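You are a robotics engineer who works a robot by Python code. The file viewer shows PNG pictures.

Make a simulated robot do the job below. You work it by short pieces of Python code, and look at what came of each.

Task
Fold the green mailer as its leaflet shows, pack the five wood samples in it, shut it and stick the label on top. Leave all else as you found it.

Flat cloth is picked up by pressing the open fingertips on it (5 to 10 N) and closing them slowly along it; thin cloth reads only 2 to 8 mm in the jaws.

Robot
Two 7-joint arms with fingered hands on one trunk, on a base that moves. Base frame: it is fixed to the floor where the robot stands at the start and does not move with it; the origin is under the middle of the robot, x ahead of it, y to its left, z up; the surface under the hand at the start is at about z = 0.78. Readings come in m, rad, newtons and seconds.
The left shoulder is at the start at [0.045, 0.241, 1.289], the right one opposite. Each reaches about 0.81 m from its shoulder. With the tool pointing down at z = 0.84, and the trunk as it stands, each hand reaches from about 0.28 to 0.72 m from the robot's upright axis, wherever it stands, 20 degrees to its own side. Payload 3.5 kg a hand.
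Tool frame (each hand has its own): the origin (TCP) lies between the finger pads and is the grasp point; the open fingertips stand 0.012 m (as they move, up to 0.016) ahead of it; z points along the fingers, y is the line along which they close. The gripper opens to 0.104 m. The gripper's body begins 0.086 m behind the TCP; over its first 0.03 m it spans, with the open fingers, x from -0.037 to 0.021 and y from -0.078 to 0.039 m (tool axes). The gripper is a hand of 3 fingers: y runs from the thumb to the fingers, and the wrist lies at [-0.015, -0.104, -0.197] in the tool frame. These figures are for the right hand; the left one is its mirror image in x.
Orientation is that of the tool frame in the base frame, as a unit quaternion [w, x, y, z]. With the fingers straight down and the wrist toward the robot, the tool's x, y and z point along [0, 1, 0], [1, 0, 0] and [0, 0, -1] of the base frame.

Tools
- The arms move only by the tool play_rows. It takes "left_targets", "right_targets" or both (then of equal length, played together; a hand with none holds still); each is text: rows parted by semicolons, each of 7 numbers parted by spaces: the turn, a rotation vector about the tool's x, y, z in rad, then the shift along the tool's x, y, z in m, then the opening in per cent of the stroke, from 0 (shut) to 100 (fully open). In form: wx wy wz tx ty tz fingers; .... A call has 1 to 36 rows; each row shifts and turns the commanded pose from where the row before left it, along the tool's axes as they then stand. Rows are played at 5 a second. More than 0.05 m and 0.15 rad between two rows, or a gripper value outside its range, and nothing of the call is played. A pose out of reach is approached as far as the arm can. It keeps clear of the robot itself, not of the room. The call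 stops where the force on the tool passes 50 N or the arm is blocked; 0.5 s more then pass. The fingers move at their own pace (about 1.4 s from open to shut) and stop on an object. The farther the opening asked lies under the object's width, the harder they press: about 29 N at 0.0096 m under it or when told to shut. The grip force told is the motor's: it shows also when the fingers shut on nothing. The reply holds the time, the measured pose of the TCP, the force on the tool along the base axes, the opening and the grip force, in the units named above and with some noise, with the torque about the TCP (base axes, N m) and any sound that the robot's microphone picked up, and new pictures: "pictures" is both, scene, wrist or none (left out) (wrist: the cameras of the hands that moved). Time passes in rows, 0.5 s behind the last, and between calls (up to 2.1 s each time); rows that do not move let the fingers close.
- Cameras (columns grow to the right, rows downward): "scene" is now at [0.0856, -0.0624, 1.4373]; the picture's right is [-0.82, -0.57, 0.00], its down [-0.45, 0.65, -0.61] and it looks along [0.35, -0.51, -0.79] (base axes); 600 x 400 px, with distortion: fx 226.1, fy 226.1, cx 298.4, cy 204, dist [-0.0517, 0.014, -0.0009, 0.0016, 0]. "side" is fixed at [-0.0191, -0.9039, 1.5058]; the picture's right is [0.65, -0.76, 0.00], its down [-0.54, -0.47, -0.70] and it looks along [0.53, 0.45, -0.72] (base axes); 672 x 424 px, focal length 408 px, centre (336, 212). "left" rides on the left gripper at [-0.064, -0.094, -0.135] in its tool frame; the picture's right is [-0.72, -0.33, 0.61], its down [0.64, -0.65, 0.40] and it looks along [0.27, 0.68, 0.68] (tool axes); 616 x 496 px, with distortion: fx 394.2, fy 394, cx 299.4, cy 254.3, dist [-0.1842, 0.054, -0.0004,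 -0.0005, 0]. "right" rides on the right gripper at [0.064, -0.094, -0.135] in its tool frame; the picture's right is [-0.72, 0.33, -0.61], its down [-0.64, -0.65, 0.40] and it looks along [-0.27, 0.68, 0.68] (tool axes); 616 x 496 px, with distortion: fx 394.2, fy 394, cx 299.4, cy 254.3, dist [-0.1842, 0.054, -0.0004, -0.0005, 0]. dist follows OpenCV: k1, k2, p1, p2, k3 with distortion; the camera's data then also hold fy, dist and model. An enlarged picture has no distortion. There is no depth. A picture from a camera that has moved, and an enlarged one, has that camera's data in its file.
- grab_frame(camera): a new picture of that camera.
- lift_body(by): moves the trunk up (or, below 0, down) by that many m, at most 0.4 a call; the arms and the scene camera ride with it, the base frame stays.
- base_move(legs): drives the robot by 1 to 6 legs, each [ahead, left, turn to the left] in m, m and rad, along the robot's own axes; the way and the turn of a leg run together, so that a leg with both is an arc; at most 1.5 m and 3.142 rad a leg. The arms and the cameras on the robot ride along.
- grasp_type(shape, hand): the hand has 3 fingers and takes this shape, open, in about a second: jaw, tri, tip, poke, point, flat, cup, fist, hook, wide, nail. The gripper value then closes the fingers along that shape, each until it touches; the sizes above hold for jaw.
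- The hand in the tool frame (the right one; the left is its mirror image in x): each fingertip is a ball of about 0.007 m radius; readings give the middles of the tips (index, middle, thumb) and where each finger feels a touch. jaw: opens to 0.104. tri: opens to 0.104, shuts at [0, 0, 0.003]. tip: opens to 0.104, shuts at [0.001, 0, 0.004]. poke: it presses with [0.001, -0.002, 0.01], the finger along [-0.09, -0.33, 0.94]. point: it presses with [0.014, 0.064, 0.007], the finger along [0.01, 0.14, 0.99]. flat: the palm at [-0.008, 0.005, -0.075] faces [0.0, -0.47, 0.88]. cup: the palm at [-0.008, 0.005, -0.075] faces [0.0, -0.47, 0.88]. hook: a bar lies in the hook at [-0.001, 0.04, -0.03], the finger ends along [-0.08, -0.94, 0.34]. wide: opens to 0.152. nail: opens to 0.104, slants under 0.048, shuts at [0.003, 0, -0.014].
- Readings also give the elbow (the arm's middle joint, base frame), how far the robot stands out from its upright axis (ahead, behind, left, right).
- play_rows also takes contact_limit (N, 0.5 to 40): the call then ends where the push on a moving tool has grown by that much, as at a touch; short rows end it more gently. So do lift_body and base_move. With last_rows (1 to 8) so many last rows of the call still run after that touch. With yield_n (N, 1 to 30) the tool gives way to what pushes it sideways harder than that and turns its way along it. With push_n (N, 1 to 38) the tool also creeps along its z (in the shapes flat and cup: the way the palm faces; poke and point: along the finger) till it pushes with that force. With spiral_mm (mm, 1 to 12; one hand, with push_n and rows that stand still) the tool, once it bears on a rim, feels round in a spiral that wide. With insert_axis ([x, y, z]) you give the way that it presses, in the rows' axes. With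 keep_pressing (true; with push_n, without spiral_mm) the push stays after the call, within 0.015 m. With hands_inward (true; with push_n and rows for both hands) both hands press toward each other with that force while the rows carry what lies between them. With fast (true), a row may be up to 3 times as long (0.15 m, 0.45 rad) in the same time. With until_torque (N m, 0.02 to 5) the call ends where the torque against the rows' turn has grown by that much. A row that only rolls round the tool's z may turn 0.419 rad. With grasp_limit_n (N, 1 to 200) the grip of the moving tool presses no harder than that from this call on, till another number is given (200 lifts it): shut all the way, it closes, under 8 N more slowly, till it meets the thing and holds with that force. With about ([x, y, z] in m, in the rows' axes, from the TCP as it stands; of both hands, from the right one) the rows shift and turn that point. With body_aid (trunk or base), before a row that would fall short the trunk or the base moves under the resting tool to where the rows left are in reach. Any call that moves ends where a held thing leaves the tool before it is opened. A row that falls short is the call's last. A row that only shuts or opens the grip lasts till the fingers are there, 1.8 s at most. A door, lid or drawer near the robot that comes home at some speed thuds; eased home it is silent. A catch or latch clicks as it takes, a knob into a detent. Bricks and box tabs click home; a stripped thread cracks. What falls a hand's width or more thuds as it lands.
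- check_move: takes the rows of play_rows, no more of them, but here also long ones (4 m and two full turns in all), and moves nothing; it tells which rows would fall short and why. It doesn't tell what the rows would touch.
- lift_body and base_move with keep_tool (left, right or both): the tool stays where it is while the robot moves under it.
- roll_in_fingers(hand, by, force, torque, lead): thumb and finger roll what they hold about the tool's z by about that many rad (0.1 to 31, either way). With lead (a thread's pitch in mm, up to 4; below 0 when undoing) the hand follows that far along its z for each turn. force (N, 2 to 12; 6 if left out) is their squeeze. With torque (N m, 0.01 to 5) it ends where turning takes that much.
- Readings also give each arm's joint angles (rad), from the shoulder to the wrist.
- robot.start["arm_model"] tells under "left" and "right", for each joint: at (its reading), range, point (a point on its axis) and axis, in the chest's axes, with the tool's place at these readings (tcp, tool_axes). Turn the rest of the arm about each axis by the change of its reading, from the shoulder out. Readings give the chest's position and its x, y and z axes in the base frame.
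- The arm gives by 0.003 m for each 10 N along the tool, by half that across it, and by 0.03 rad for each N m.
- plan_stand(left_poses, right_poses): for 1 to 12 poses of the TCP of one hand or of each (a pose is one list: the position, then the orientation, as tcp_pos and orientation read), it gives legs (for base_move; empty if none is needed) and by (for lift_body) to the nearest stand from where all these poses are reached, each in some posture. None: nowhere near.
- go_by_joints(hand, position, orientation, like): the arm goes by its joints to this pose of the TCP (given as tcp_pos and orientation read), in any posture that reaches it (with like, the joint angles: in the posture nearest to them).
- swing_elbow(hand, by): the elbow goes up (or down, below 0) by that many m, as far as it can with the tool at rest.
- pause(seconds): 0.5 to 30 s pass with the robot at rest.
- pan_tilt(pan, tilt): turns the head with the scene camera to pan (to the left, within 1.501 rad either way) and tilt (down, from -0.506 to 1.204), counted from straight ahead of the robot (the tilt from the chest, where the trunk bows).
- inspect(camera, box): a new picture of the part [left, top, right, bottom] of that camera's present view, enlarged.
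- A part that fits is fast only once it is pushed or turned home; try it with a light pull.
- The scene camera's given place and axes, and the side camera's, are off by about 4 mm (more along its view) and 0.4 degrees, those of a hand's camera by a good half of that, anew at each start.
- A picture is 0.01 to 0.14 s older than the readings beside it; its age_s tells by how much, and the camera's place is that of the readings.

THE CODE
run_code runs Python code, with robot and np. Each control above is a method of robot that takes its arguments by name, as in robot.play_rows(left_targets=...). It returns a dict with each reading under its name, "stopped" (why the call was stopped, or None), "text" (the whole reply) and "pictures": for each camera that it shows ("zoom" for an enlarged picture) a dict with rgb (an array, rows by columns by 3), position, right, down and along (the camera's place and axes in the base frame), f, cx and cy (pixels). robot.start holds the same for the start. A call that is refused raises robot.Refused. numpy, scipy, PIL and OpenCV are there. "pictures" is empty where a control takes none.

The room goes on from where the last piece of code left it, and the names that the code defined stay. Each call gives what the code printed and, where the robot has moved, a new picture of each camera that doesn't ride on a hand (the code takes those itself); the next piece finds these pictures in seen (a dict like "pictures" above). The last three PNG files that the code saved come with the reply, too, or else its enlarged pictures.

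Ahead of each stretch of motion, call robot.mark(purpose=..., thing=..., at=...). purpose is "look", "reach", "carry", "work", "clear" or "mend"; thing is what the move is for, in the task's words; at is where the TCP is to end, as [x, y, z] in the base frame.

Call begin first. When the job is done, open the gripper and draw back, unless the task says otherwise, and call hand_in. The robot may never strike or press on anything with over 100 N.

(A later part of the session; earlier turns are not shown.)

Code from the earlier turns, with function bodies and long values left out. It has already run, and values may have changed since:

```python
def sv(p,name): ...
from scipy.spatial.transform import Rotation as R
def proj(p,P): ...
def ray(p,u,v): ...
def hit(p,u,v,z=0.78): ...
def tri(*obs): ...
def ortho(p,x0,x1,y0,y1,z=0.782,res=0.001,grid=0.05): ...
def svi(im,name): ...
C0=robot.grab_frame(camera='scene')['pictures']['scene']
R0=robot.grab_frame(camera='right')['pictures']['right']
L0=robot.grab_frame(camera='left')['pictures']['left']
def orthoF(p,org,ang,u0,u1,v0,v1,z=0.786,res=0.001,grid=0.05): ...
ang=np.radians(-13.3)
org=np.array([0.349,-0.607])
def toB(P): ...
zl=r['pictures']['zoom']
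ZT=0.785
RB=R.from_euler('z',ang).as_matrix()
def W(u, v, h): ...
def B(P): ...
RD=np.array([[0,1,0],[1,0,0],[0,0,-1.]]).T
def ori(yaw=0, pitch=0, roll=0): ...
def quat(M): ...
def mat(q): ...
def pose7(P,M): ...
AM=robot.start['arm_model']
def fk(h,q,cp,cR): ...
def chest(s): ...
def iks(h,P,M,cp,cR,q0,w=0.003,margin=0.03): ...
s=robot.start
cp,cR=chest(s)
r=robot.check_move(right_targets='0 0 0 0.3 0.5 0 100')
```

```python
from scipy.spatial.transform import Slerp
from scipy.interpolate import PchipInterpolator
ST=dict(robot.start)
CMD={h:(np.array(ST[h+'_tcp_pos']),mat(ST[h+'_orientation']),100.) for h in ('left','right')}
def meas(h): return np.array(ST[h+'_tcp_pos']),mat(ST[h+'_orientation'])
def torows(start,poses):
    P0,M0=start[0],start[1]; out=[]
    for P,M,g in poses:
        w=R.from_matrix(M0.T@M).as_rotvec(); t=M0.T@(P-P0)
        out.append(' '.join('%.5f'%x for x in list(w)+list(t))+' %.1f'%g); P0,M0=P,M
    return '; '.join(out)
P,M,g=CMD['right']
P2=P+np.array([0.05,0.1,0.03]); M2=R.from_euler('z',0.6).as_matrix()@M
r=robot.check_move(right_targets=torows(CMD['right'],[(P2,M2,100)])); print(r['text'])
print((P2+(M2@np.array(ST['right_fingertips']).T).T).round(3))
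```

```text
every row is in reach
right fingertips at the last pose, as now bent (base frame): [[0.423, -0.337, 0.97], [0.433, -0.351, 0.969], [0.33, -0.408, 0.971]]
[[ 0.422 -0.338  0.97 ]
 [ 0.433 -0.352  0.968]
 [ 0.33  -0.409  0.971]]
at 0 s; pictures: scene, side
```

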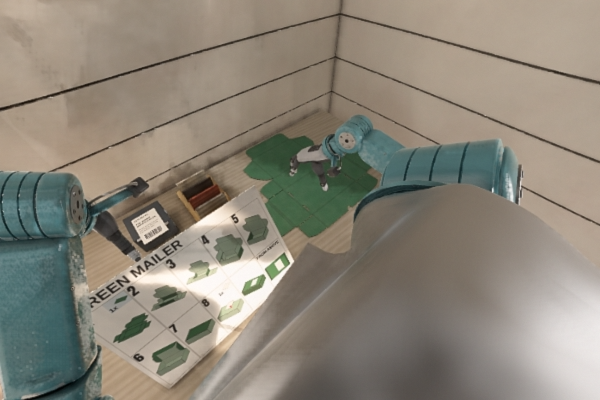

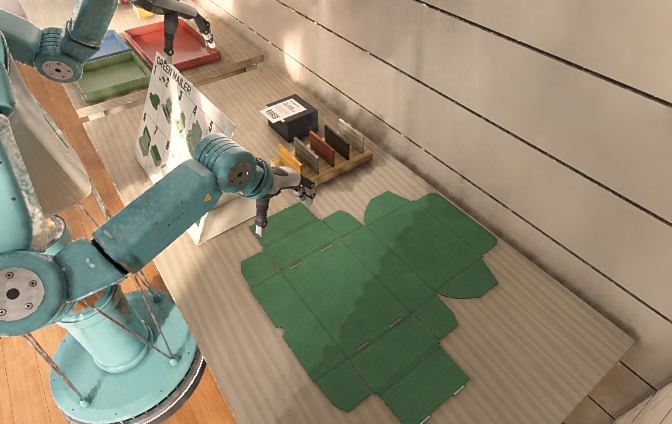

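```python
zRr=robot.inspect(camera='right',box=[50,0,300,160])['pictures']['zoom']; sv(zRr,'a.png')
zLr=robot.inspect(camera='left',box=[450,20,616,270])['pictures']['zoom']; sv(zLr,'b.png')
zSr=robot.inspect(camera='side',box=[268,112,380,190])['pictures']['zoom']; sv(zSr,'c.png')
```

```text
at 0 s; pictures: a.png, b.png, c.png
```

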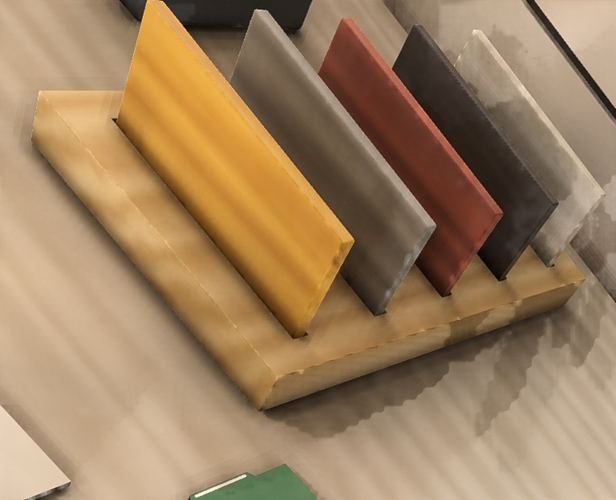

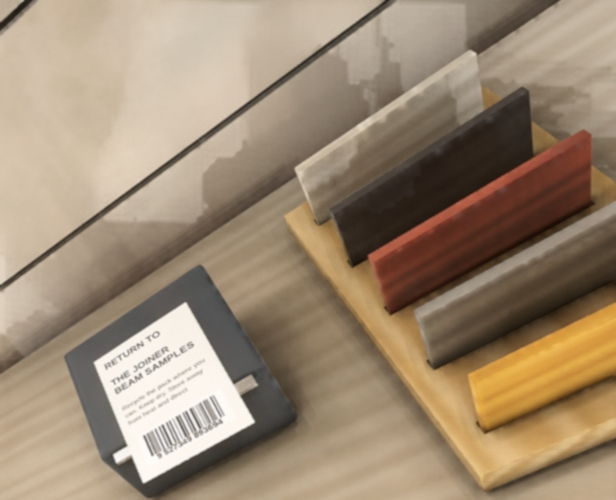

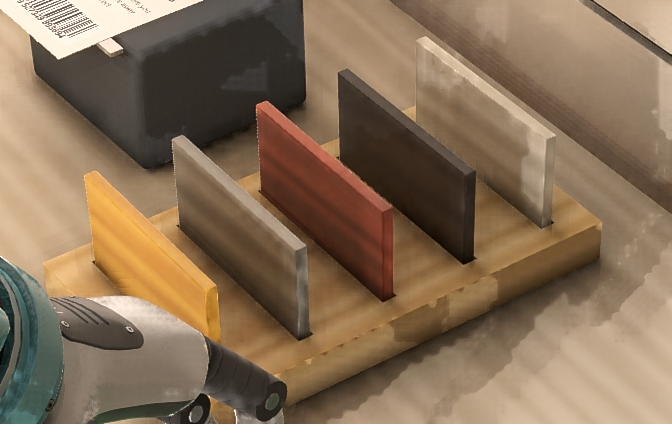

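```python
zLl=robot.inspect(camera='left',box=[335,130,505,280])['pictures']['zoom']; sv(zLl,'a.png')
zSl=robot.inspect(camera='side',box=[235,80,347,151])['pictures']['zoom']; sv(zSl,'b.png')
zCl=robot.inspect(camera='scene',box=[115,165,235,255])['pictures']['zoom']; sv(zCl,'c.png')
```

```text
at 0 s; pictures: a.png, b.png, c.png
```

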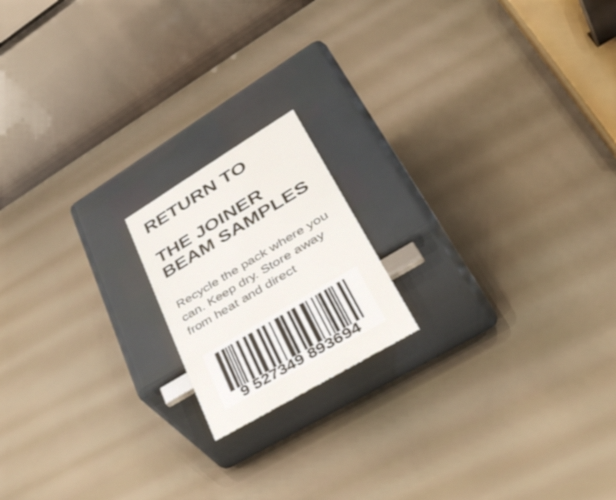

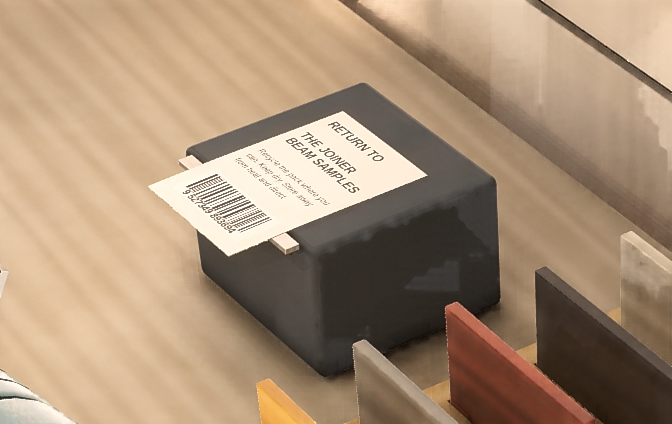

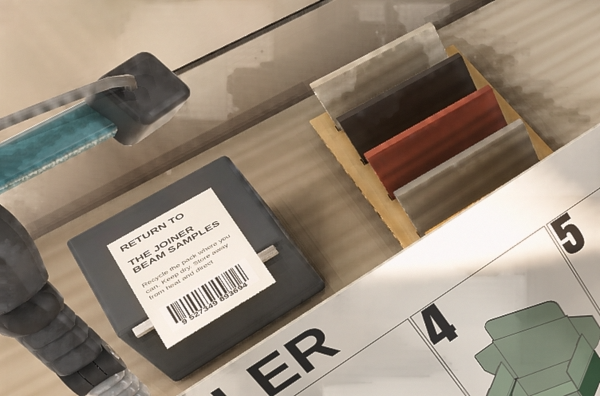

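```python
def T(*o):
    X,e=tri(*o); return B(X).round(4),np.round(e,1)
# sample top corners (near face): left, right
print('yellow L',T((zRr,148,1),(zSr,84,176),(zLr,472,381)))
print('yellow R',T((zRr,344,242),(zSr,207,292)))
print('grey L',T((zRr,254,10),(zSr,173,140),(zLr,419,317)))
print('grey R',T((zRr,427,227),(zSr,296,250)))
print('red L',T((zRr,341,19),(zSr,257,105),(zLr,372,262)))
print('red R',T((zRr,497,213),(zSr,383,211),(zLr,591,135)))
print('red R far',T((zRr,503,211),(zSr,393,207),(zLr,587,130)))
print('dark L',T((zRr,414,25),(zSr,338,72),(zLr,334,214)))
print('dark R',T((zRr,553,205),(zSr,465,175),(zLr,528,92)))
print('pale L',T((zRr,474,31),(zSr,416,39),(zLr,298,172)))
print('pale R',T((zRr,600,197),(zSr,546,140),(zLr,476,55)))
print('red slot',T((zRr,445,295),(zSr,385,299)))
print('rack corner top',T((zRr,585,279),(zSr,601,226)))
print('rack corner top FL',T((zRr,39,91),(zSr,44,262),(zLr,484,480)))
print('label',T((zLl,125,219),(zSl,362,110),(zCl,106,245)),T((zLl,293,110),(zSl,428,175),(zCl,210,188)),T((zLl,420,329),(zSl,227,256),(zCl,276,281)),T((zLl,216,440),(zSl,148,186),(zCl,165,349)),sep='\n')
print('bar',T((zLl,422,261),(zSl,285,249),(zCl,278,252)))
print('block',T((zLl,322,41),(zSl,496,180),(zCl,226,156)),T((zLl,497,322),(zSl,325,376),(zCl,325,287)))
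print('leaflet',T((zl,224,19),(L0,190,484)), T((zl,377,165),(C0,252,187)))
```

```text
yellow L (array([0.1073, 0.4302, 0.071 ]), array([5.3, 3.6, 3.5]))
yellow R (array([0.1046, 0.3175, 0.0739]), array([1.5, 1.2]))
grey L (array([0.157 , 0.4296, 0.0712]), array([4.1, 2.4, 1.7]))
grey R (array([0.1542, 0.3179, 0.0741]), array([3. , 2.6]))
red L (array([0.2072, 0.4295, 0.0712]), array([5. , 3.1, 1.5]))
red R (array([0.2059, 0.3193, 0.0731]), array([3.1, 2.3, 1.5]))
red R far (array([0.2106, 0.3188, 0.0734]), array([1.7, 2.3, 1.9]))
dark L (array([0.2563, 0.4283, 0.0721]), array([4.3, 3. , 0.9]))
dark R (array([0.2556, 0.3191, 0.0726]), array([4.1, 3. , 1.4]))
pale L (array([0.3067, 0.4285, 0.0723]), array([5.4, 3.6, 1.7]))
pale R (array([0.3054, 0.3187, 0.0723]), array([3.5, 2.9, 0.7]))
red slot (array([0.2033, 0.3154, 0.0224]), array([2.5, 2.5]))
rack corner top (array([0.3302, 0.3017, 0.0192]), array([0.8, 1. ]))
rack corner top FL (array([0.0834, 0.4442, 0.0178]), array([4.8, 4.4, 2.8]))
label
(array([0.2697, 0.6077, 0.0647]), array([2.7, 7.5, 4.2]))
(array([0.2616, 0.5301, 0.0713]), array([1.8, 1.2, 1.6]))
(array([0.1466, 0.5269, 0.0717]), array([3. , 0.7, 1.4]))
(array([0.1457, 0.6031, 0.0712]), array([2.6, 0.7, 1.8]))
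bar (array([0.1712, 0.5163, 0.0706]), array([2.2, 1.8, 2.1]))
block (array([0.2877, 0.5093, 0.0689]), array([1.5, 2.2, 1.7])) (array([ 0.1817,  0.5074, -0.0014]), array([1.8, 0.4, 0.9]))
leaflet (array([-0.0573,  0.7106,  0.269 ]), array([1., 2.])) (array([-0.0402,  0.3092,  0.2539]), array([0.2, 0.1]))
at 0 s; pictures: none, as the robot has not moved
```

```python
def upd(r,show=True):
    for k,v in r.items():
        if k not in('pictures','text'): ST[k]=v
    if show:
        print('t',r.get('clock'),'stopped:',r.get('stopped'))
        for h in('left','right'):
            if h+'_tcp_pos' in r:
                print(h,'B',B(r[h+'_tcp_pos']).round(4),'F',(RB.T@np.array(r[h+'_wrist_force'])).round(1),'w',r[h+'_grip_width'],'gf',r[h+'_gripper_force'],'elb',B(r[h+'_elbow']).round(2))
    return r
def sync(*hs):
    for h in hs: CMD[h]=meas(h)+(CMD[h][2],)
def legto(u,v,hd):
    x,y,th=ST['robot x, y, heading']; T_=W(u,v,0)[:2]; dth=ang+hd-th
    d=R.from_euler('z',-th).as_matrix()[:2,:2]@(T_-[x,y])
    if abs(dth)>1e-4:
        V=np.array([[np.sin(dth),-(1-np.cos(dth))],[1-np.cos(dth),np.sin(dth)]])/dth; d=np.linalg.solve(V,d)
    return [float(d[0]),float(d[1]),float(dth)]
robot.mark(purpose='reach',thing='green mailer',at=[float(x) for x in W(-0.116,-0.22,0.157)])
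r=upd(robot.base_move(legs=[[-0.055,-0.193,0]],keep_tool='both')); print(r['text'])
```

```text
t 5.1 stopped: None
left B [-0.0113  0.5844  0.2974] F [ 0.6  0.8 -0.1] w 0.1038 gf 0.0 elb [-0.3   0.64  0.29]
right B [-0.0507  0.1225  0.1577] F [ 0.5 -0.7  1. ] w 0.1033 gf 0.1 elb [-0.36 -0.07  0.24]
clock: 5.1
left_tcp_pos: [0.4724, -0.0357, 1.0824]
left_orientation: [0.0, 0.707, 0.708, 0.0]
left_wrist_force: [0.8, 0.6, -0.1]
left_torque: [-0.01, 0.0, -0.04]
left_grip_width: 0.1038
left_gripper_force: 0.0
left_shape: jaw
left_fingertips: [[-0.006, 0.0586, 0.0035], [0.0108, 0.059, 0.0036], [0.0005, -0.0593, 0.0024]]
left_joint angles: [0.768, 0.147, -0.344, 1.906, 0.164, -1.902, 0.394]
left_elbow: [0.2042, 0.0841, 1.0754]
right_tcp_pos: [0.3278, -0.4761, 0.9427]
right_orientation: [0.001, 0.707, 0.707, -0.001]
right_wrist_force: [0.3, -0.8, 1.0]
right_torque: [-0.01, 0.0, -0.01]
right_grip_width: 0.1033
right_gripper_force: 0.1
right_shape: jaw
right_fingertips: [[0.0063, 0.058, 0.0023], [-0.0114, 0.0586, 0.0043], [-0.0004, -0.0589, 0.0017]]
right_joint angles: [-0.049, 0.557, -0.063, 2.33, 0.344, -1.475, 0.417]
right_elbow: [-0.0127, -0.5935, 1.03]
trunk travel left (down, up): [-0.384, 0.37]
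robot x, y, heading: [-0.0563, -0.1911, 0.001]
stands out: [0.603, 0.24, 0.335, 0.469]
chest position: [-0.0298, -0.1961, 1.2897]
chest axes: [[0.9975, 0.0008, -0.0702], [-0.0008, 1.0, -0.0002], [0.0702, 0.0002, 0.9975]]
head pan, tilt: [-0.967, 0.909]
at 5 s; pictures: scene, side
```

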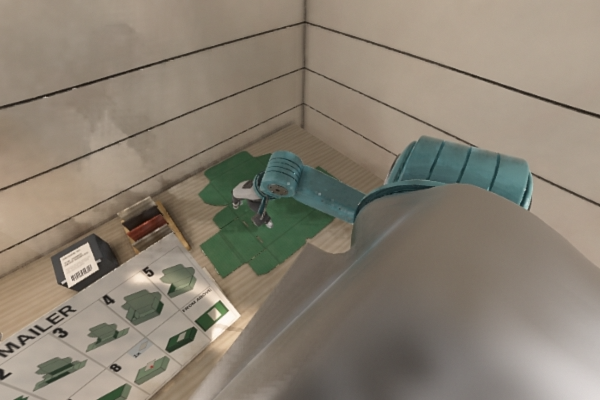

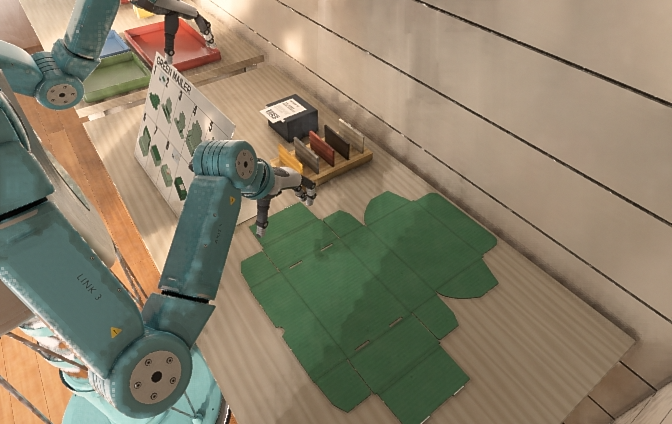

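```python
C1=seen['scene']
for a,b in [((331,91),(303,103)),((335,57),(305,68)),((340,13),(306,22))]:
    print(T((C0,*a),(C1,*b)))
d=RB.T@ray(C1,305,68); c=B(C1['position']); 
for U in (0.39,0.41): print(c+d*(U-c[0])/d[0])
print(legto(-0.49,0.07,0))
```

```text
(array([ 0.4201, -0.4964,  0.0642]), array([0.1, 0.1]))
(array([ 0.4419, -0.5253,  0.2202]), array([0.4, 0.4]))
(array([ 0.4398, -0.5231,  0.3998]), array([0.6, 0.7]))
[ 0.39       -0.47660247  0.24530405]
[ 0.41       -0.49564703  0.23487153]
[-0.028044395824252805, -0.24042362351630633, -0.23312879051524585]
at 5 s; pictures: none, as the robot has not moved
```

```python
robot.mark(purpose='reach',thing='green mailer',at=[float(x) for x in W(-0.11,-0.21,0.157)])
r=upd(robot.base_move(legs=[legto(-0.49,0.07,0)]))
print(r['robot x, y, heading'],B([*r['robot x, y, heading'][:2],0]))
robot.mark(purpose='look',thing='green mailer')
r=upd(robot.pan_tilt(pan=-0.12,tilt=0.85))
```

```text
t 7.3 stopped: None
left B [0.0391 0.2225 0.298 ] F [ 0.6 -0.4  0.1] w 0.1038 gf 0.1 elb [-0.23  0.34  0.29]
right B [-0.1029 -0.2186  0.1576] F [-0.1  0.3  0.2] w 0.1033 gf 0.0 elb [-0.44 -0.34  0.24]
[-0.1125, -0.4356, -0.229] [-0.48855257  0.06063491 -0.785     ]
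t 8.8 stopped: None
left B [0.0391 0.2223 0.2978] F [ 0.4 -0.1  0.7] w 0.1038 gf 0.0 elb [-0.23  0.34  0.29]
right B [-0.1028 -0.2189  0.1577] F [ 0.2 -0.8  0. ] w 0.1033 gf 0.1 elb [-0.45 -0.34  0.25]
at 9 s; pictures: scene, side
```

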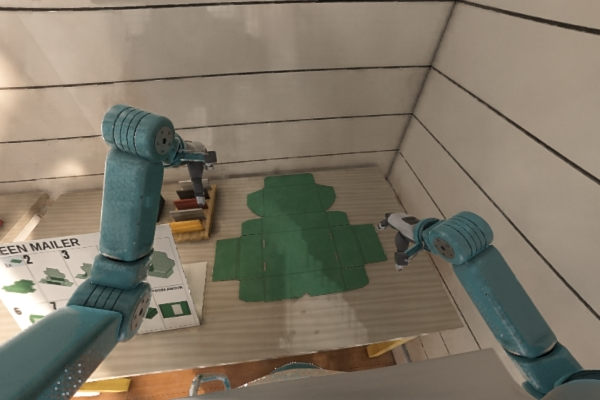

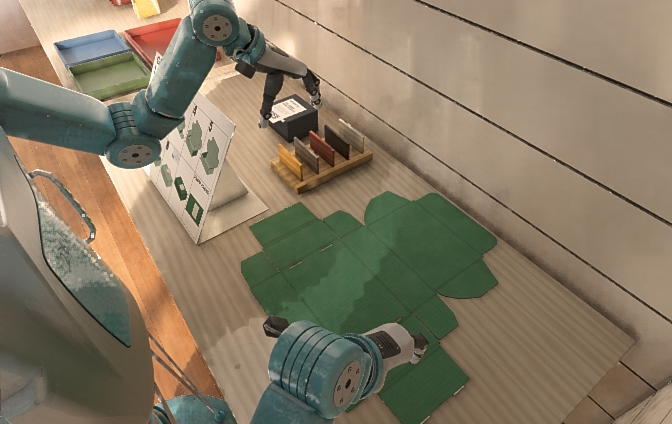

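```python
def zoom(cam,box,name=None):
    p=robot.inspect(camera=cam,box=[int(x) for x in box])['pictures']['zoom']
    if name: sv(p,name)
    return p
def grab(cam,name=None):
    p=robot.grab_frame(camera=cam)['pictures'][cam]
    if name: sv(p,name)
    return p
R1=grab('right','a.png'); L1=grab('left','b.png')
zc1=zoom('scene',[205,165,400,310],'c.png')
```

```text
at 9 s; pictures: a.png, b.png, c.png
```

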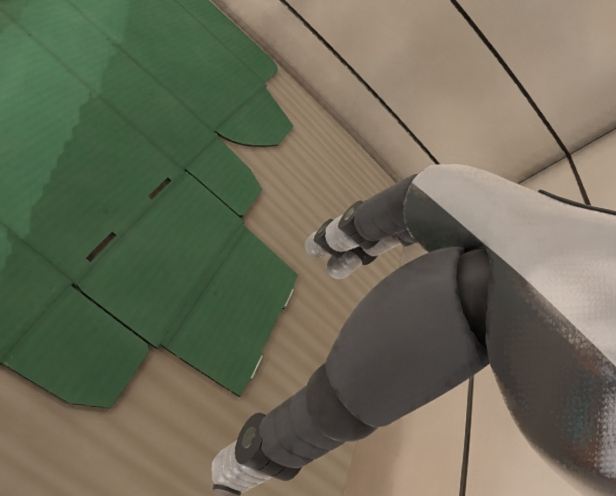

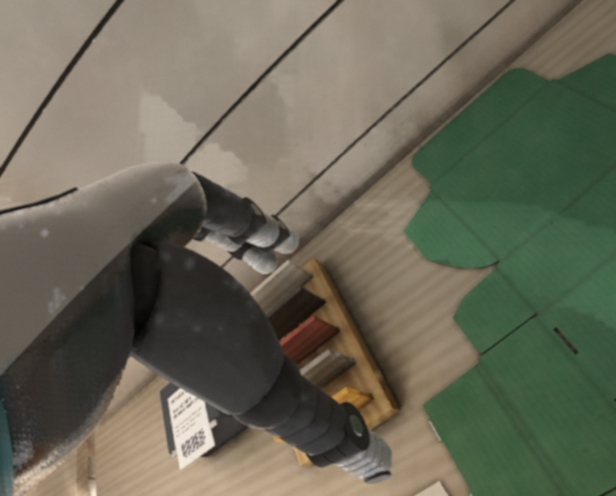

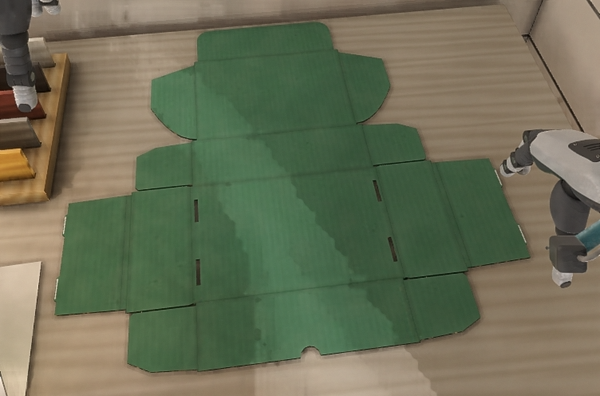

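```python
zr1=zoom('right',[0,230,260,440],'a.png')
zr2=zoom('right',[0,40,320,420])
def oB(p,h=0.001,u0=-0.2,u1=0.4,v0=-0.31,v1=0.31,res=0.0006,grid=0.05): return orthoF(p,org,ang,u0,u1,v0,v1,z=ZT+h,res=res,grid=grid)
svi(oB(zr2,v1=0.0,res=0.0005,u1=0.33),'b.png'); svi(oB(zc1),'c.png')
```

```text
at 9 s; pictures: a.png, b.png, c.png
```

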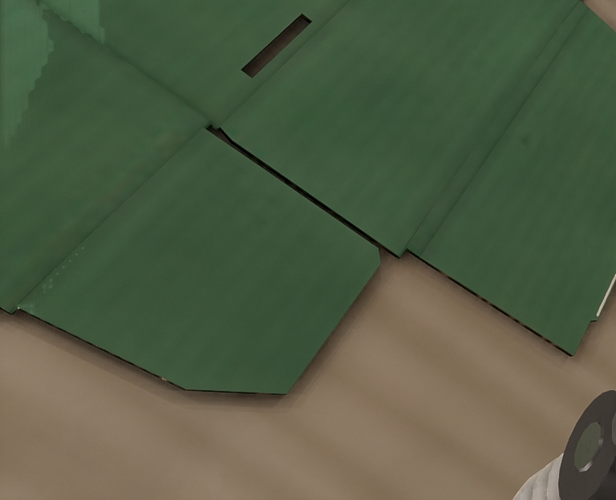

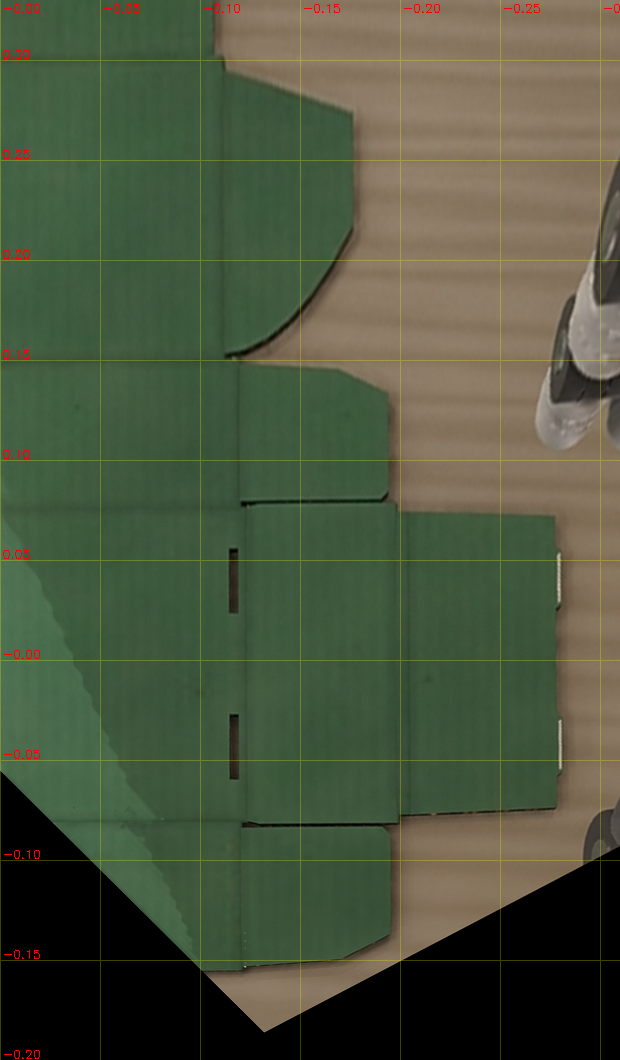

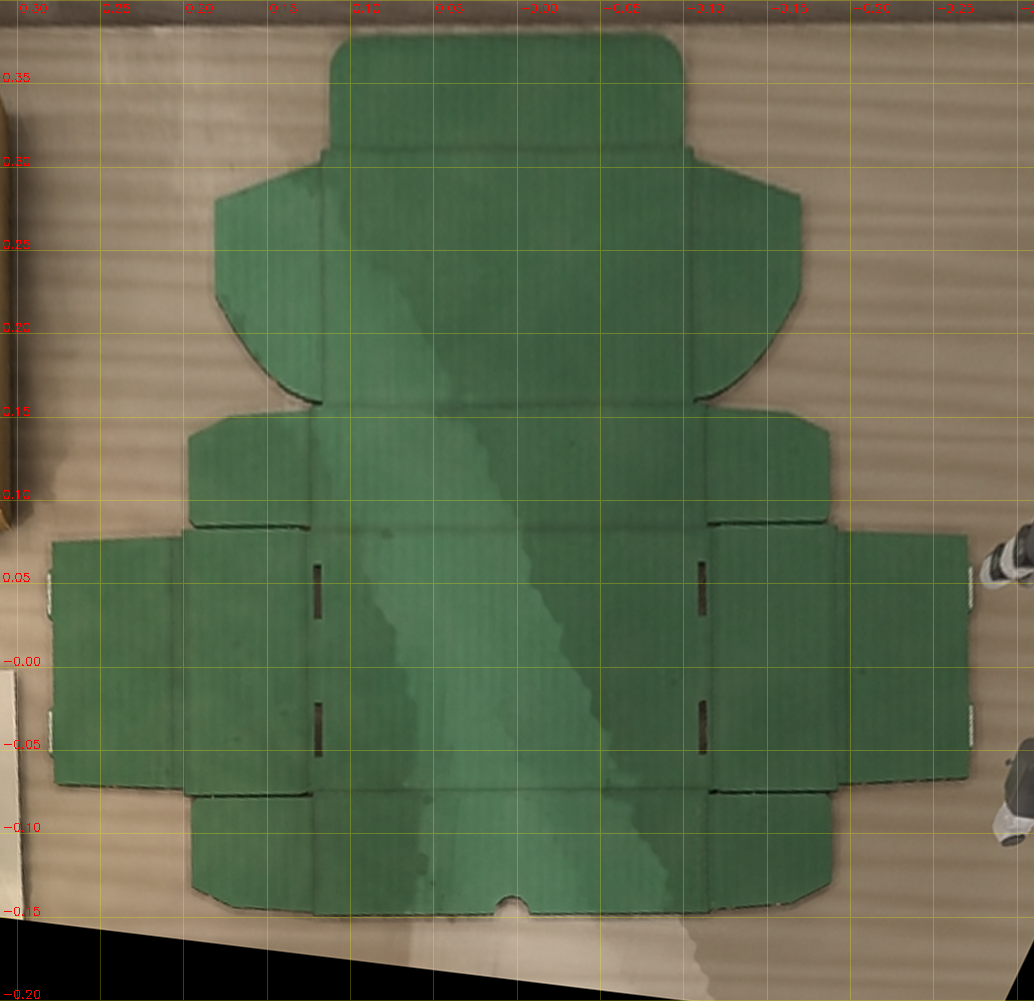

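```python
robot.mark(purpose='reach',thing='green mailer',at=[float(x) for x in W(-0.10,-0.22,0.06)])
r=upd(robot.lift_body(by=-0.09)); print(r['chest position'],B(r['chest position']),r['chest axes'])
r=upd(robot.grasp_type(shape='nail',hand='right')); print(r['right_fingertips'])
R2=grab('right','a.png')
```

```text
t 10.5 stopped: None
left B [0.0392 0.2214 0.2097] F [-0.5 -0.   0.2] w 0.1038 gf 0.1 elb [-0.22  0.32  0.19]
right B [-0.1046 -0.2184  0.0676] F [ 0.8 -1.3 -0.3] w 0.1033 gf 0.0 elb [-0.44 -0.34  0.16]
[-0.0647, -0.4463, 1.1991] [-0.43957309  0.06121827  0.4141    ] [[0.965, -0.2267, -0.1317], [0.2287, 0.9735, 0.0], [0.1282, -0.0301, 0.9913]]
t 11.4 stopped: None
left B [0.0396 0.222  0.2071] F [0.5 0.  0.5] w 0.1038 gf 0.1 elb [-0.22  0.32  0.19]
right B [-0.1038 -0.219   0.0674] F [-0.2 -0.  -0.6] w 0.1031 gf 0.0 elb [-0.44 -0.34  0.16]
[[0.0012, 0.0582, 0.003], [-0.0097, -0.0028, -0.046], [-0.0004, -0.0589, 0.0017]]
at 11 s; pictures: scene, side, a.png
```

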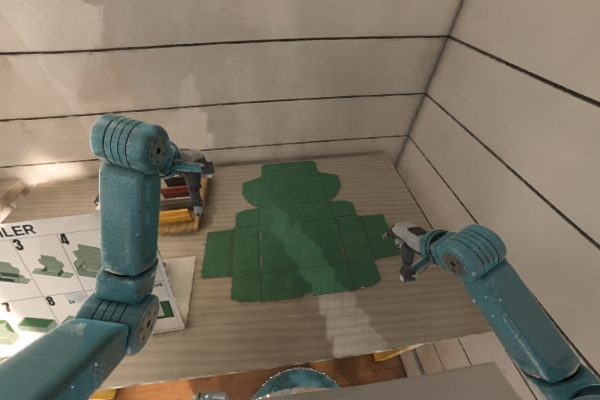

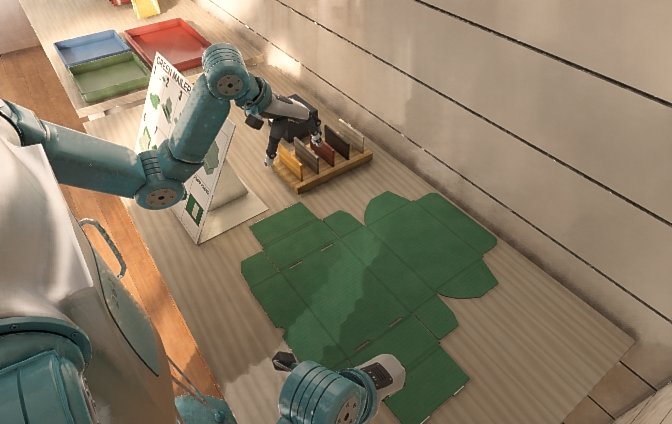

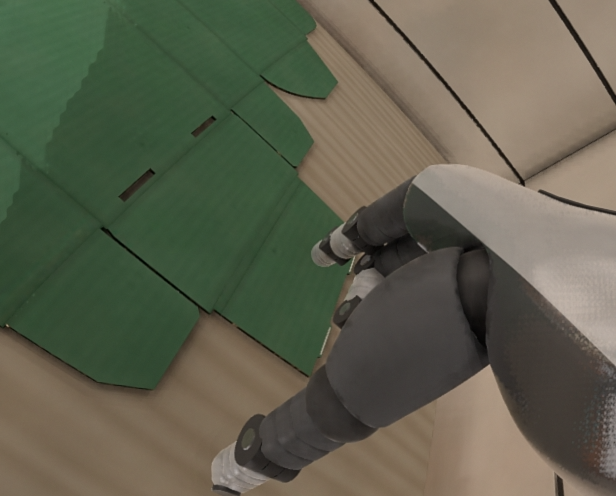

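```python
def path(start,wps,v=0.035,w=0.11,n=None,ease=True):
    K=[start]+list(wps)
    Ps=np.array([k[0] for k in K]); Rs=R.from_matrix(np.array([k[1] for k in K])); G=np.array([k[2] for k in K],float)
    d=[max(np.linalg.norm(Ps[i+1]-Ps[i])/v,(Rs[i].inv()*Rs[i+1]).magnitude()/w,0.05) for i in range(len(K)-1)]
    s=np.r_[0,np.cumsum(d)]
    fp=PchipInterpolator(s,Ps); sl=Slerp(s,Rs)
    if n is None: n=max(1,int(np.ceil(s[-1]*(1.25 if ease else 1)+ (1 if ease else 0))))
    t=np.arange(1,n+1)/n
    if ease:
        a=min(0.25,2.5/n); t=np.where(t<a,t*t/(2*a*(1-a)),np.where(t>1-a,1-(1-t)**2/(2*a*(1-a)),(t-a/2)/(1-a)))
    ss=np.clip(t*s[-1],0,s[-1])
    return [(fp(x),sl(x).as_matrix(),float(np.interp(x,s,G))) for x in ss]
def dleaf(p):
    # distance of a B point from the leaflet board
    a=np.array([-0.19,0.0]); b=np.array([-0.04,0.254]); q=np.array([p[0],p[2]])
    t=np.clip((q-a)@(b-a)/((b-a)@(b-a)),0,1); d2=np.linalg.norm(q-a-t*(b-a))
    return np.hypot(d2,max(0.303-p[1],p[1]-0.73,0))
def body(h,P,M,pts):
    sx=1 if h=='right' else -1; out=[]
    for t in np.linspace(0,1,7):
        out.append((pts[1]+t*(pts[3]-pts[1]),0.06,'upper')); out.append((pts[3]+t*(pts[5]-pts[3]),0.05,'fore'))
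    for c,rr,nm in [((-0.015,-0.071,-0.153),0.045,'wrist'),((-0.005,-0.03,-0.10),0.035,'palm'),((0,0.015,-0.085),0.03,'palm'),((0.064,-0.094,-0.135),0.025,'cam'),((0,0,0),0.01,'tcp')]:
        out.append((P+M@(np.array(c)*[sx,1,1]),rr,nm))
    return out
def sim(h,poses,q=None,cc=None,verbose=True):
    cp,cR=cc or chest(ST); q=np.array(ST[h+'_joint angles']) if q is None else q
    ml=(9,); mw=(9,); me=0; mt=(9,); rg=np.array(AM[h]['range']); mj=(9,)
    for i,(P,M,g) in enumerate(poses):
        q,e,pts=iks(h,P,M,cp,cR,q); me=max(me,e)
        mm=np.minimum(q-rg[:,0],rg[:,1]-q); mj=min(mj,(round(mm.min(),2),int(mm.argmin())+1,i))
        for c,rr,nm in body(h,P,M,pts):
            b=B(c); ml=min(ml,(round(dleaf(b)-rr,3),nm,i)); mw=min(mw,(round(min(b[1]+0.48,0.395-b[0])-rr,3),nm,i))
            if nm!='tcp' and b[0]>-0.33: mt=min(mt,(round(b[2]-rr,3),nm,i))
    if verbose: print(h,'sim err %.3f'%me,'leaf',ml,'wall',mw,'table',mt,'jlim',mj,'elbow',B(pts[3]).round(2))
    return q,me,ml,mw,mt
def play(L=None,Rr=None,check=False,show=True,**kw):
    if L is not None and Rr is not None:
        n=max(len(L),len(Rr)); L=L+[L[-1]]*(n-len(L)); Rr=Rr+[Rr[-1]]*(n-len(Rr))
    a={}
    if L is not None: a['left_targets']=torows(CMD['left'],L)
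    if Rr is not None: a['right_targets']=torows(CMD['right'],Rr)
    if check:
        if L is not None: sim('left',L)
        if Rr is not None: sim('right',Rr)
        t=robot.check_move(**a)['text']; print(len(L or Rr),'rows:',t.split('\n')[0] if 'every' in t else t); return 'every' in t
    r=upd(robot.play_rows(**a,**kw),show)
    for h,X in(('left',L),('right',Rr)):
        if X is None: continue
        if r['stopped'] or 'push_n' in kw or 'yield_n' in kw or np.linalg.norm(np.array(r[h+'_tcp_pos'])-X[-1][0])>0.008: CMD[h]=meas(h)+(X[-1][2],)
        else: CMD[h]=X[-1]
    extra=[l for l in r['text'].split('\n') if l.split(':')[0] not in KNOWN]
    if extra: print('>>',extra)
    return r
KNOWN=set(robot.start.keys())
def both(wl,wr,**kw):
    n=max(len(path(CMD['left'],wl,**kw)),len(path(CMD['right'],wr,**kw)))
    return path(CMD['left'],wl,n=n,**kw),path(CMD['right'],wr,n=n,**kw)
def mk(p,thing,P=None):
    if P is None: robot.mark(purpose=p,thing=thing)
    else: robot.mark(purpose=p,thing=thing,at=[round(float(x),4) for x in P])
sync('left','right')
Lp,Rp=both([(W(0.03,0.13,0.13),ori(-20),40),(W(0.02,0.06,0.03),ori(-30),0)],[(W(-0.145,-0.07,0.04),ori(0,10),35)])
if play(Lp,Rp,check=True):
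    mk('reach','green mailer',Lp[-1][0]); r=play(Lp,Rp); print(r['right_fingertips'],r['left_fingertips'])
    R3=grab('right','a.png'); L3=grab('left','b.png')
```

```text
left sim err 0.000 leaf (np.float64(0.059), 'upper', 0) wall (np.float64(0.311), 'palm', 0) table (np.float64(0.085), 'palm', 9) jlim (np.float64(0.05), 6, 0) elbow [-0.28  0.29  0.14]
right sim err 0.000 leaf (np.float64(0.315), 'cam', 9) wall (np.float64(0.079), 'upper', 0) table (np.float64(0.096), 'palm', 9) jlim (np.float64(0.03), 4, 4) elbow [-0.5  -0.24  0.12]
10 rows: every row is in reach
t 13.9 stopped: None
left B [0.0207 0.0634 0.0313] F [-0.2  0.1  0.6] w 0.0001 gf 10.7 elb [-0.25  0.33  0.16]
right B [-0.1428 -0.0713  0.0417] F [-0.5 -0.1  0.2] w 0.0386 gf 1.1 elb [-0.5  -0.24  0.13]
>> ["left joints allow a turn about the tool's z of: [1.745, -1.222]", "right joints allow a turn about the tool's z of: [0.175, -5.585]"]
[[0.0018, 0.0248, -0.0137], [-0.0087, -0.0039, -0.0476], [0.001, -0.0263, -0.0148]] [[-0.0059, 0.0038, 0.0051], [0.0122, 0.0056, 0.0044], [0.0, -0.0082, 0.0044]]
at 14 s; pictures: scene, side, a.png, b.png
```

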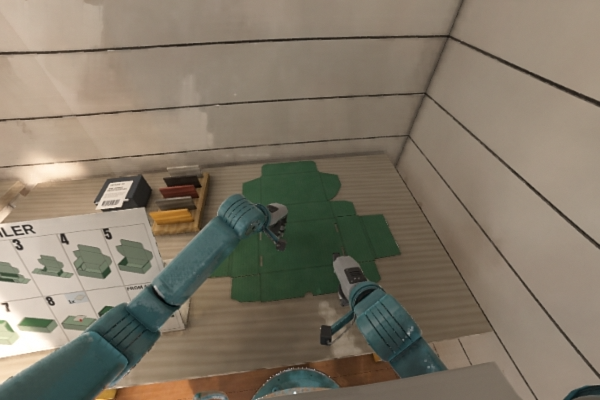

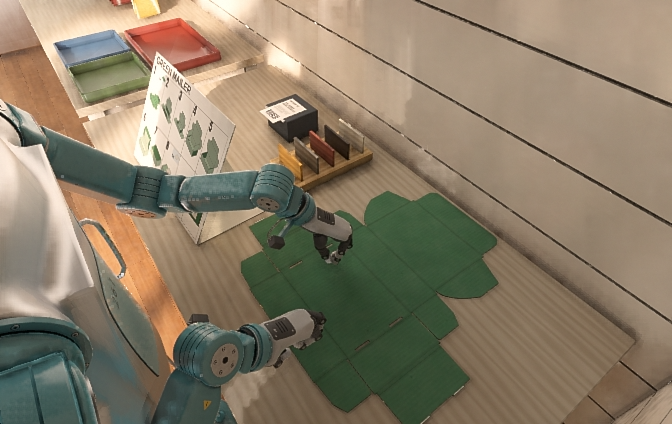

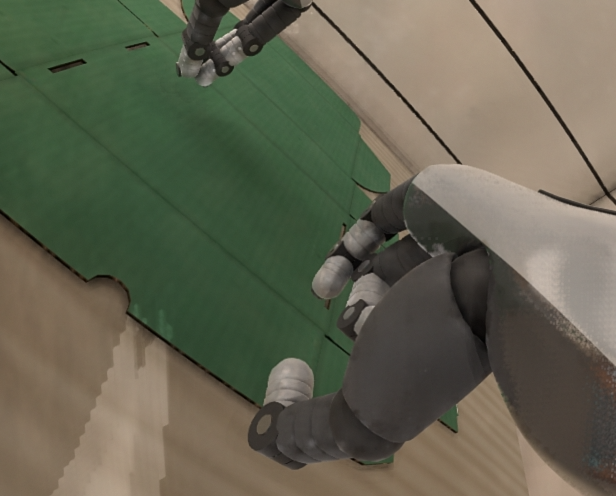

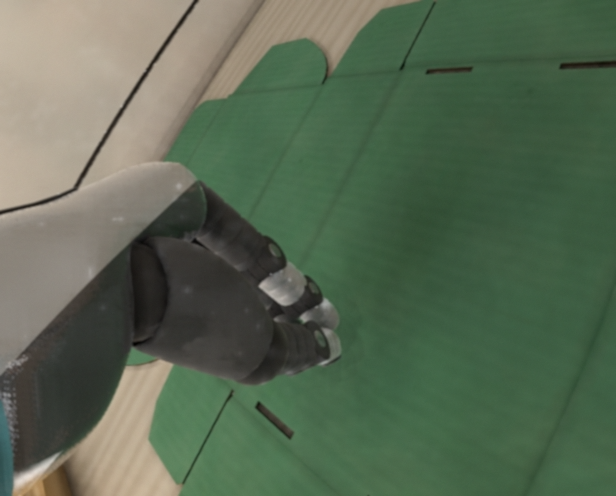

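```python
za=zoom('side',[245,295,357,375],'a.png')
zb=zoom('right',[225,340,385,480],'b.png')
print(r['text'])
```

```text
clock: 13.9
left_tcp_pos: [0.3837, -0.5501, 0.8163]
left_orientation: [0.0, 0.917, 0.399, 0.0]
left_wrist_force: [-0.2, 0.2, 0.6]
left_torque: [-0.01, 0.02, 0.0]
left_grip_width: 0.0001
left_gripper_force: 10.7
left_shape: jaw
left_fingertips: [[-0.0059, 0.0038, 0.0051], [0.0122, 0.0056, 0.0044], [0.0, -0.0082, 0.0044]]
left_joint angles: [0.688, 0.159, -0.829, 1.635, 0.302, -1.281, 0.361]
left_elbow: [0.1852, -0.2276, 0.9499]
right_tcp_pos: [0.1936, -0.6435, 0.8267]
right_orientation: [0.071, 0.782, 0.617, 0.055]
right_wrist_force: [-0.5, 0.0, 0.2]
right_torque: [0.02, -0.02, -0.02]
right_grip_width: 0.0386
right_gripper_force: 1.1
right_shape: nail
right_fingertips: [[0.0018, 0.0248, -0.0137], [-0.0087, -0.0039, -0.0476], [0.001, -0.0263, -0.0148]]
right_joint angles: [-0.209, 0.251, -0.567, 2.431, -0.443, -1.319, 0.581]
right_elbow: [-0.1903, -0.7246, 0.911]
left joints allow a turn about the tool's z of: [1.745, -1.222]
right joints allow a turn about the tool's z of: [0.175, -5.585]
trunk travel left (down, up): [-0.294, 0.46]
robot x, y, heading: [-0.1127, -0.436, -0.229]
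stands out: [0.558, 0.24, 0.335, 0.371]
chest position: [-0.0645, -0.4458, 1.1987]
chest axes: [[0.9649, -0.2266, -0.1324], [0.2287, 0.9735, 0.0], [0.1289, -0.0303, 0.9912]]
head pan, tilt: [-0.122, 0.852]
at 14 s; pictures: a.png, b.png
```

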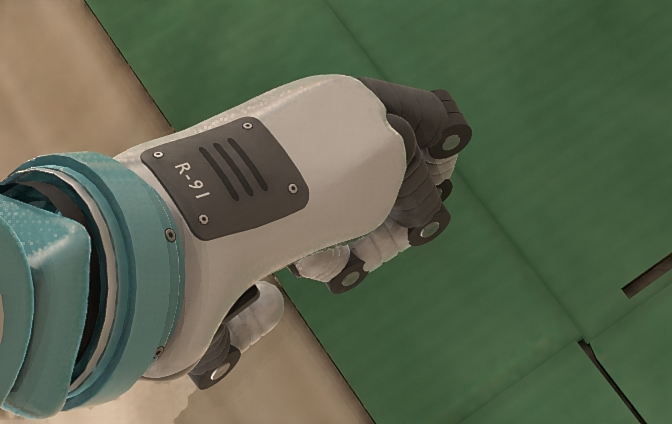

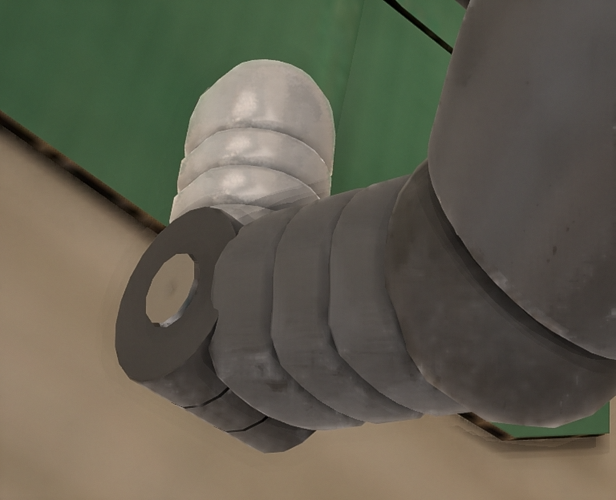

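```python
def toolhit(p,u,v,P,M,x):
    o=M.T@(p['position']-P); d=M.T@ray(p,u,v); return o+d*(x-o[0])/d[0]
P,M=meas('right')
print('DIP now',[toolhit(zb,171,289,P,M,x).round(4) for x in (0.008,0.009,0.010)])
print(proj(zb,P+M@np.array(ST['right_fingertips'][2])))
X,e=tri((zb,171,289)); 
P0=np.array(robot.start['right_tcp_pos']); M0=mat(robot.start['right_orientation'])
print('DIP open',[toolhit(R0,249,436,P0,M0,x).round(4) for x in (0.007,0.008,0.009)], proj(R0,P0+M0@np.array(robot.start['right_fingertips'][2])))
print('nail open',[toolhit(R0,*uv,P0,M0,x).round(4) for uv,x in (((216,489),0.004),((240,492),-0.004),((228,492),0.0))])
d=M.T@(za['position']-P); print(d)
print('side: thumb DIP cap',toolhit(za,216,374,P,M,-0.007),'index PIP',toolhit(za,452,141,P,M,-0.007),'idx DIP',toolhit(za,442,192,P,M,-0.007),proj(za,P+M@np.array(ST['right_fingertips'][2])))
print('idx DIP', toolhit(R3,343,253,P,M,0.009), proj(R3,P+M@np.array(ST['right_fingertips'][0])))
zc_=zoom('right',[290,190,420,340],'a.png')
zd=zoom('right',[160,10,280,100],'b.png')
```

```text
DIP now [array([ 0.008 , -0.0515, -0.0276]), array([ 0.009 , -0.0523, -0.0295]), array([ 0.01  , -0.053 , -0.0314])]
[240.49168007 121.39464362]
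DIP open [array([ 0.007 , -0.0537, -0.0194]), array([ 0.008 , -0.0544, -0.0214]), array([ 0.009 , -0.0551, -0.0234])] [228.61858348 462.39899631]
nail open [array([ 0.004 , -0.0706, -0.0071]), array([-0.004 , -0.0679, -0.0081]), array([ 0.    , -0.0697, -0.0079])]
[-0.30384172 -0.02250052 -0.69383009]
side: thumb DIP cap [-0.007      -0.0500147  -0.01444785] index PIP [-0.007       0.05011057 -0.04627726] idx DIP [-0.007       0.0403765  -0.01958987] [264.4808107  306.75072052]
idx DIP [ 0.009      0.023649  -0.0360826] [320.988476   281.28529005]
at 14 s; pictures: a.png, b.png
```

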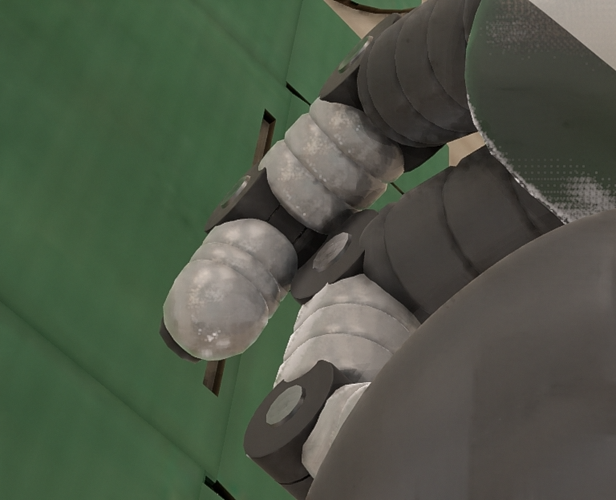

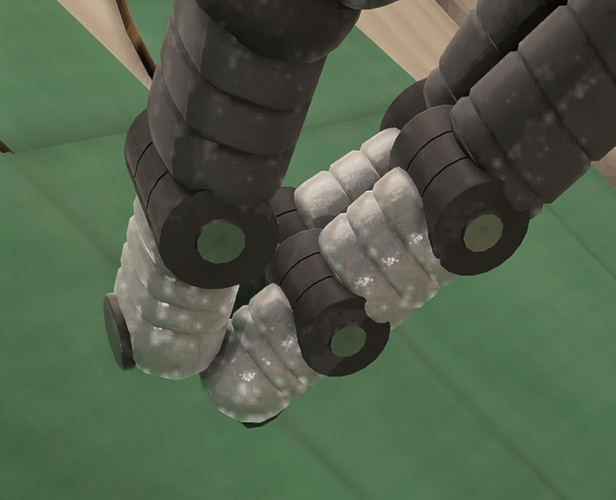

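```python
def still(h,n,g=None):
    P,M,G=CMD[h]; return [(P,M,G if g is None else g)]*n
def tipsB(h):
    P,M=meas(h); return np.array([B(P+M@np.array(t)) for t in ST[h+'_fingertips']]).round(4)
Lp=path(CMD['left'],[(W(0.02,0.06,0.018),ori(-30),0)],n=2); Lp+= [Lp[-1]]*6
mk('work','green mailer',W(0.02,0.06,0.01))
r=play(L=Lp,push_n=10,keep_pressing=True); print(tipsB('left'))
```

```text
t 15.8 stopped: None
left B [0.022  0.0627 0.0094] F [0.2 1.9 9.3] w 0.0001 gf 29.2 elb [-0.26  0.33  0.16]
right B [-0.1432 -0.0713  0.0417] F [ 0.1 -0.3  0.8] w 0.036 gf 0.1 elb [-0.5  -0.24  0.12]
>> ['left_mean force: [-0.03, 1.54, 8.65]', 'left_still pressing with: 10', 'right_mean force: [-0.04, -0.11, 0.09]', "left joints allow a turn about the tool's z of: [1.571, -1.047]"]
[[0.0201 0.0558 0.0056]
 [0.0274 0.0688 0.0074]
 [0.0197 0.0631 0.0083]]
at 16 s; pictures: scene, side
```

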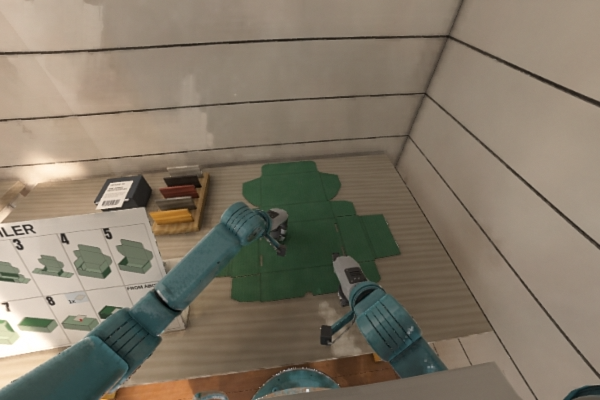

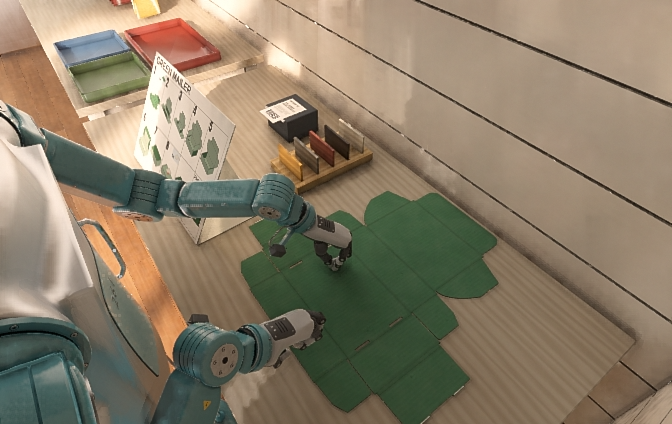

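```python
ZT=0.7825
R4=grab('right'); zr=zoom('right',[0,150,400,470])
svi(oB(zr,h=0.0015,u0=-0.2,u1=-0.04,v0=-0.15,v1=0.08,res=0.00025,grid=0.01),'a.png')
print(tipsB('right'),ST['right_fingertips'])
```

```text
[[-0.1213 -0.0695  0.0621]
 [-0.1567 -0.0806  0.0903]
 [-0.1714 -0.0698  0.0546]] [[0.0018, 0.0248, -0.0137], [-0.0094, -0.005, -0.0477], [0.0014, -0.0258, -0.0153]]
at 16 s; pictures: a.png
```

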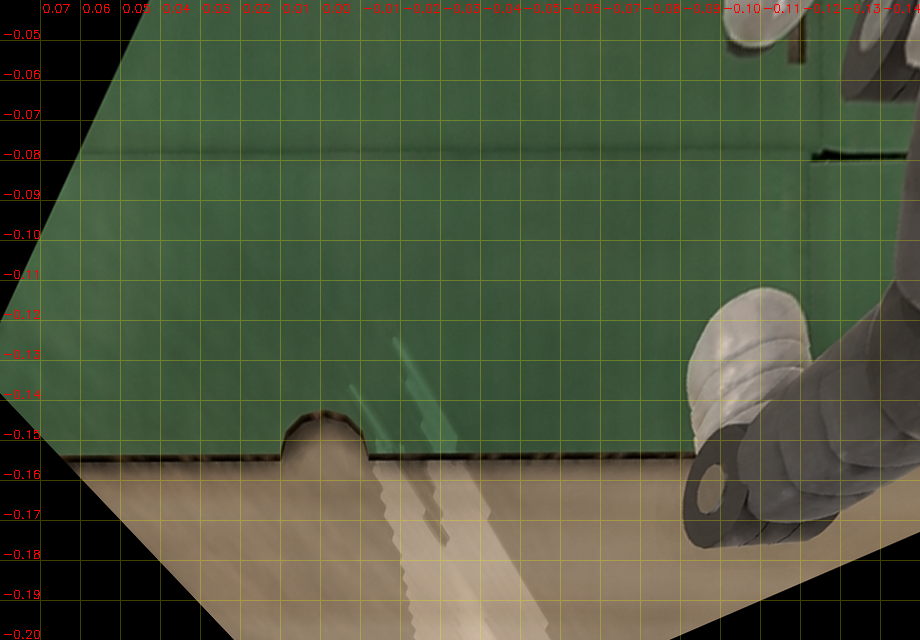

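```python
TH=np.array([0.0014,-0.0258,-0.0153]); IX=np.array([0.0018,0.0248,-0.0137])
def at(pt,X,M,g): return (X-M@pt,M,g)
Ms=ori(0,6)
Rp=path(CMD['right'],[at(TH,W(-0.165,-0.07,0.015),Ms,35)],v=0.02)
mk('reach','green mailer front wall',Rp[-1][0]); r=play(Rr=Rp)
r=play(Rr=still('right',5),push_n=3); print(tipsB('right'),ST['right_fingertips'])
za=zoom('right',[200,300,400,480],'a.png')
```

```text
t 17.1 stopped: None
left B [0.022  0.0627 0.0119] F [-1.3  2.1  9.5] w 0.0001 gf 29.0 elb [-0.26  0.33  0.16]
right B [-0.1377 -0.073   0.004 ] F [-0.4  0.2  0.3] w 0.036 gf 0.0 elb [-0.49 -0.24  0.13]
>> ['left_still pressing with: 10', "right joints allow a turn about the tool's z of: [0.349, -5.411]"]
t 18.4 stopped: None
left B [0.022  0.0626 0.0119] F [-0.1  2.7  9.1] w 0.0001 gf 28.9 elb [-0.26  0.33  0.16]
right B [-0.1359 -0.073  -0.0022] F [ 0.  -0.1  0.2] w 0.036 gf 0.0 elb [-0.49 -0.24  0.12]
>> ['left_mean force: [-0.15, 2.48, 9.47]', 'left_still pressing with: 10', 'right_mean force: [-0.01, 0.33, 0.1]', "right joints allow a turn about the tool's z of: [0.349, -5.411]"]
[[-0.1127 -0.0713  0.0141]
 [-0.1461 -0.0823  0.0447]
 [-0.1632 -0.0715  0.0102]] [[0.0018, 0.0248, -0.0137], [-0.0094, -0.005, -0.0477], [0.0014, -0.0258, -0.0153]]
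at 18 s; pictures: scene, side, a.png
```

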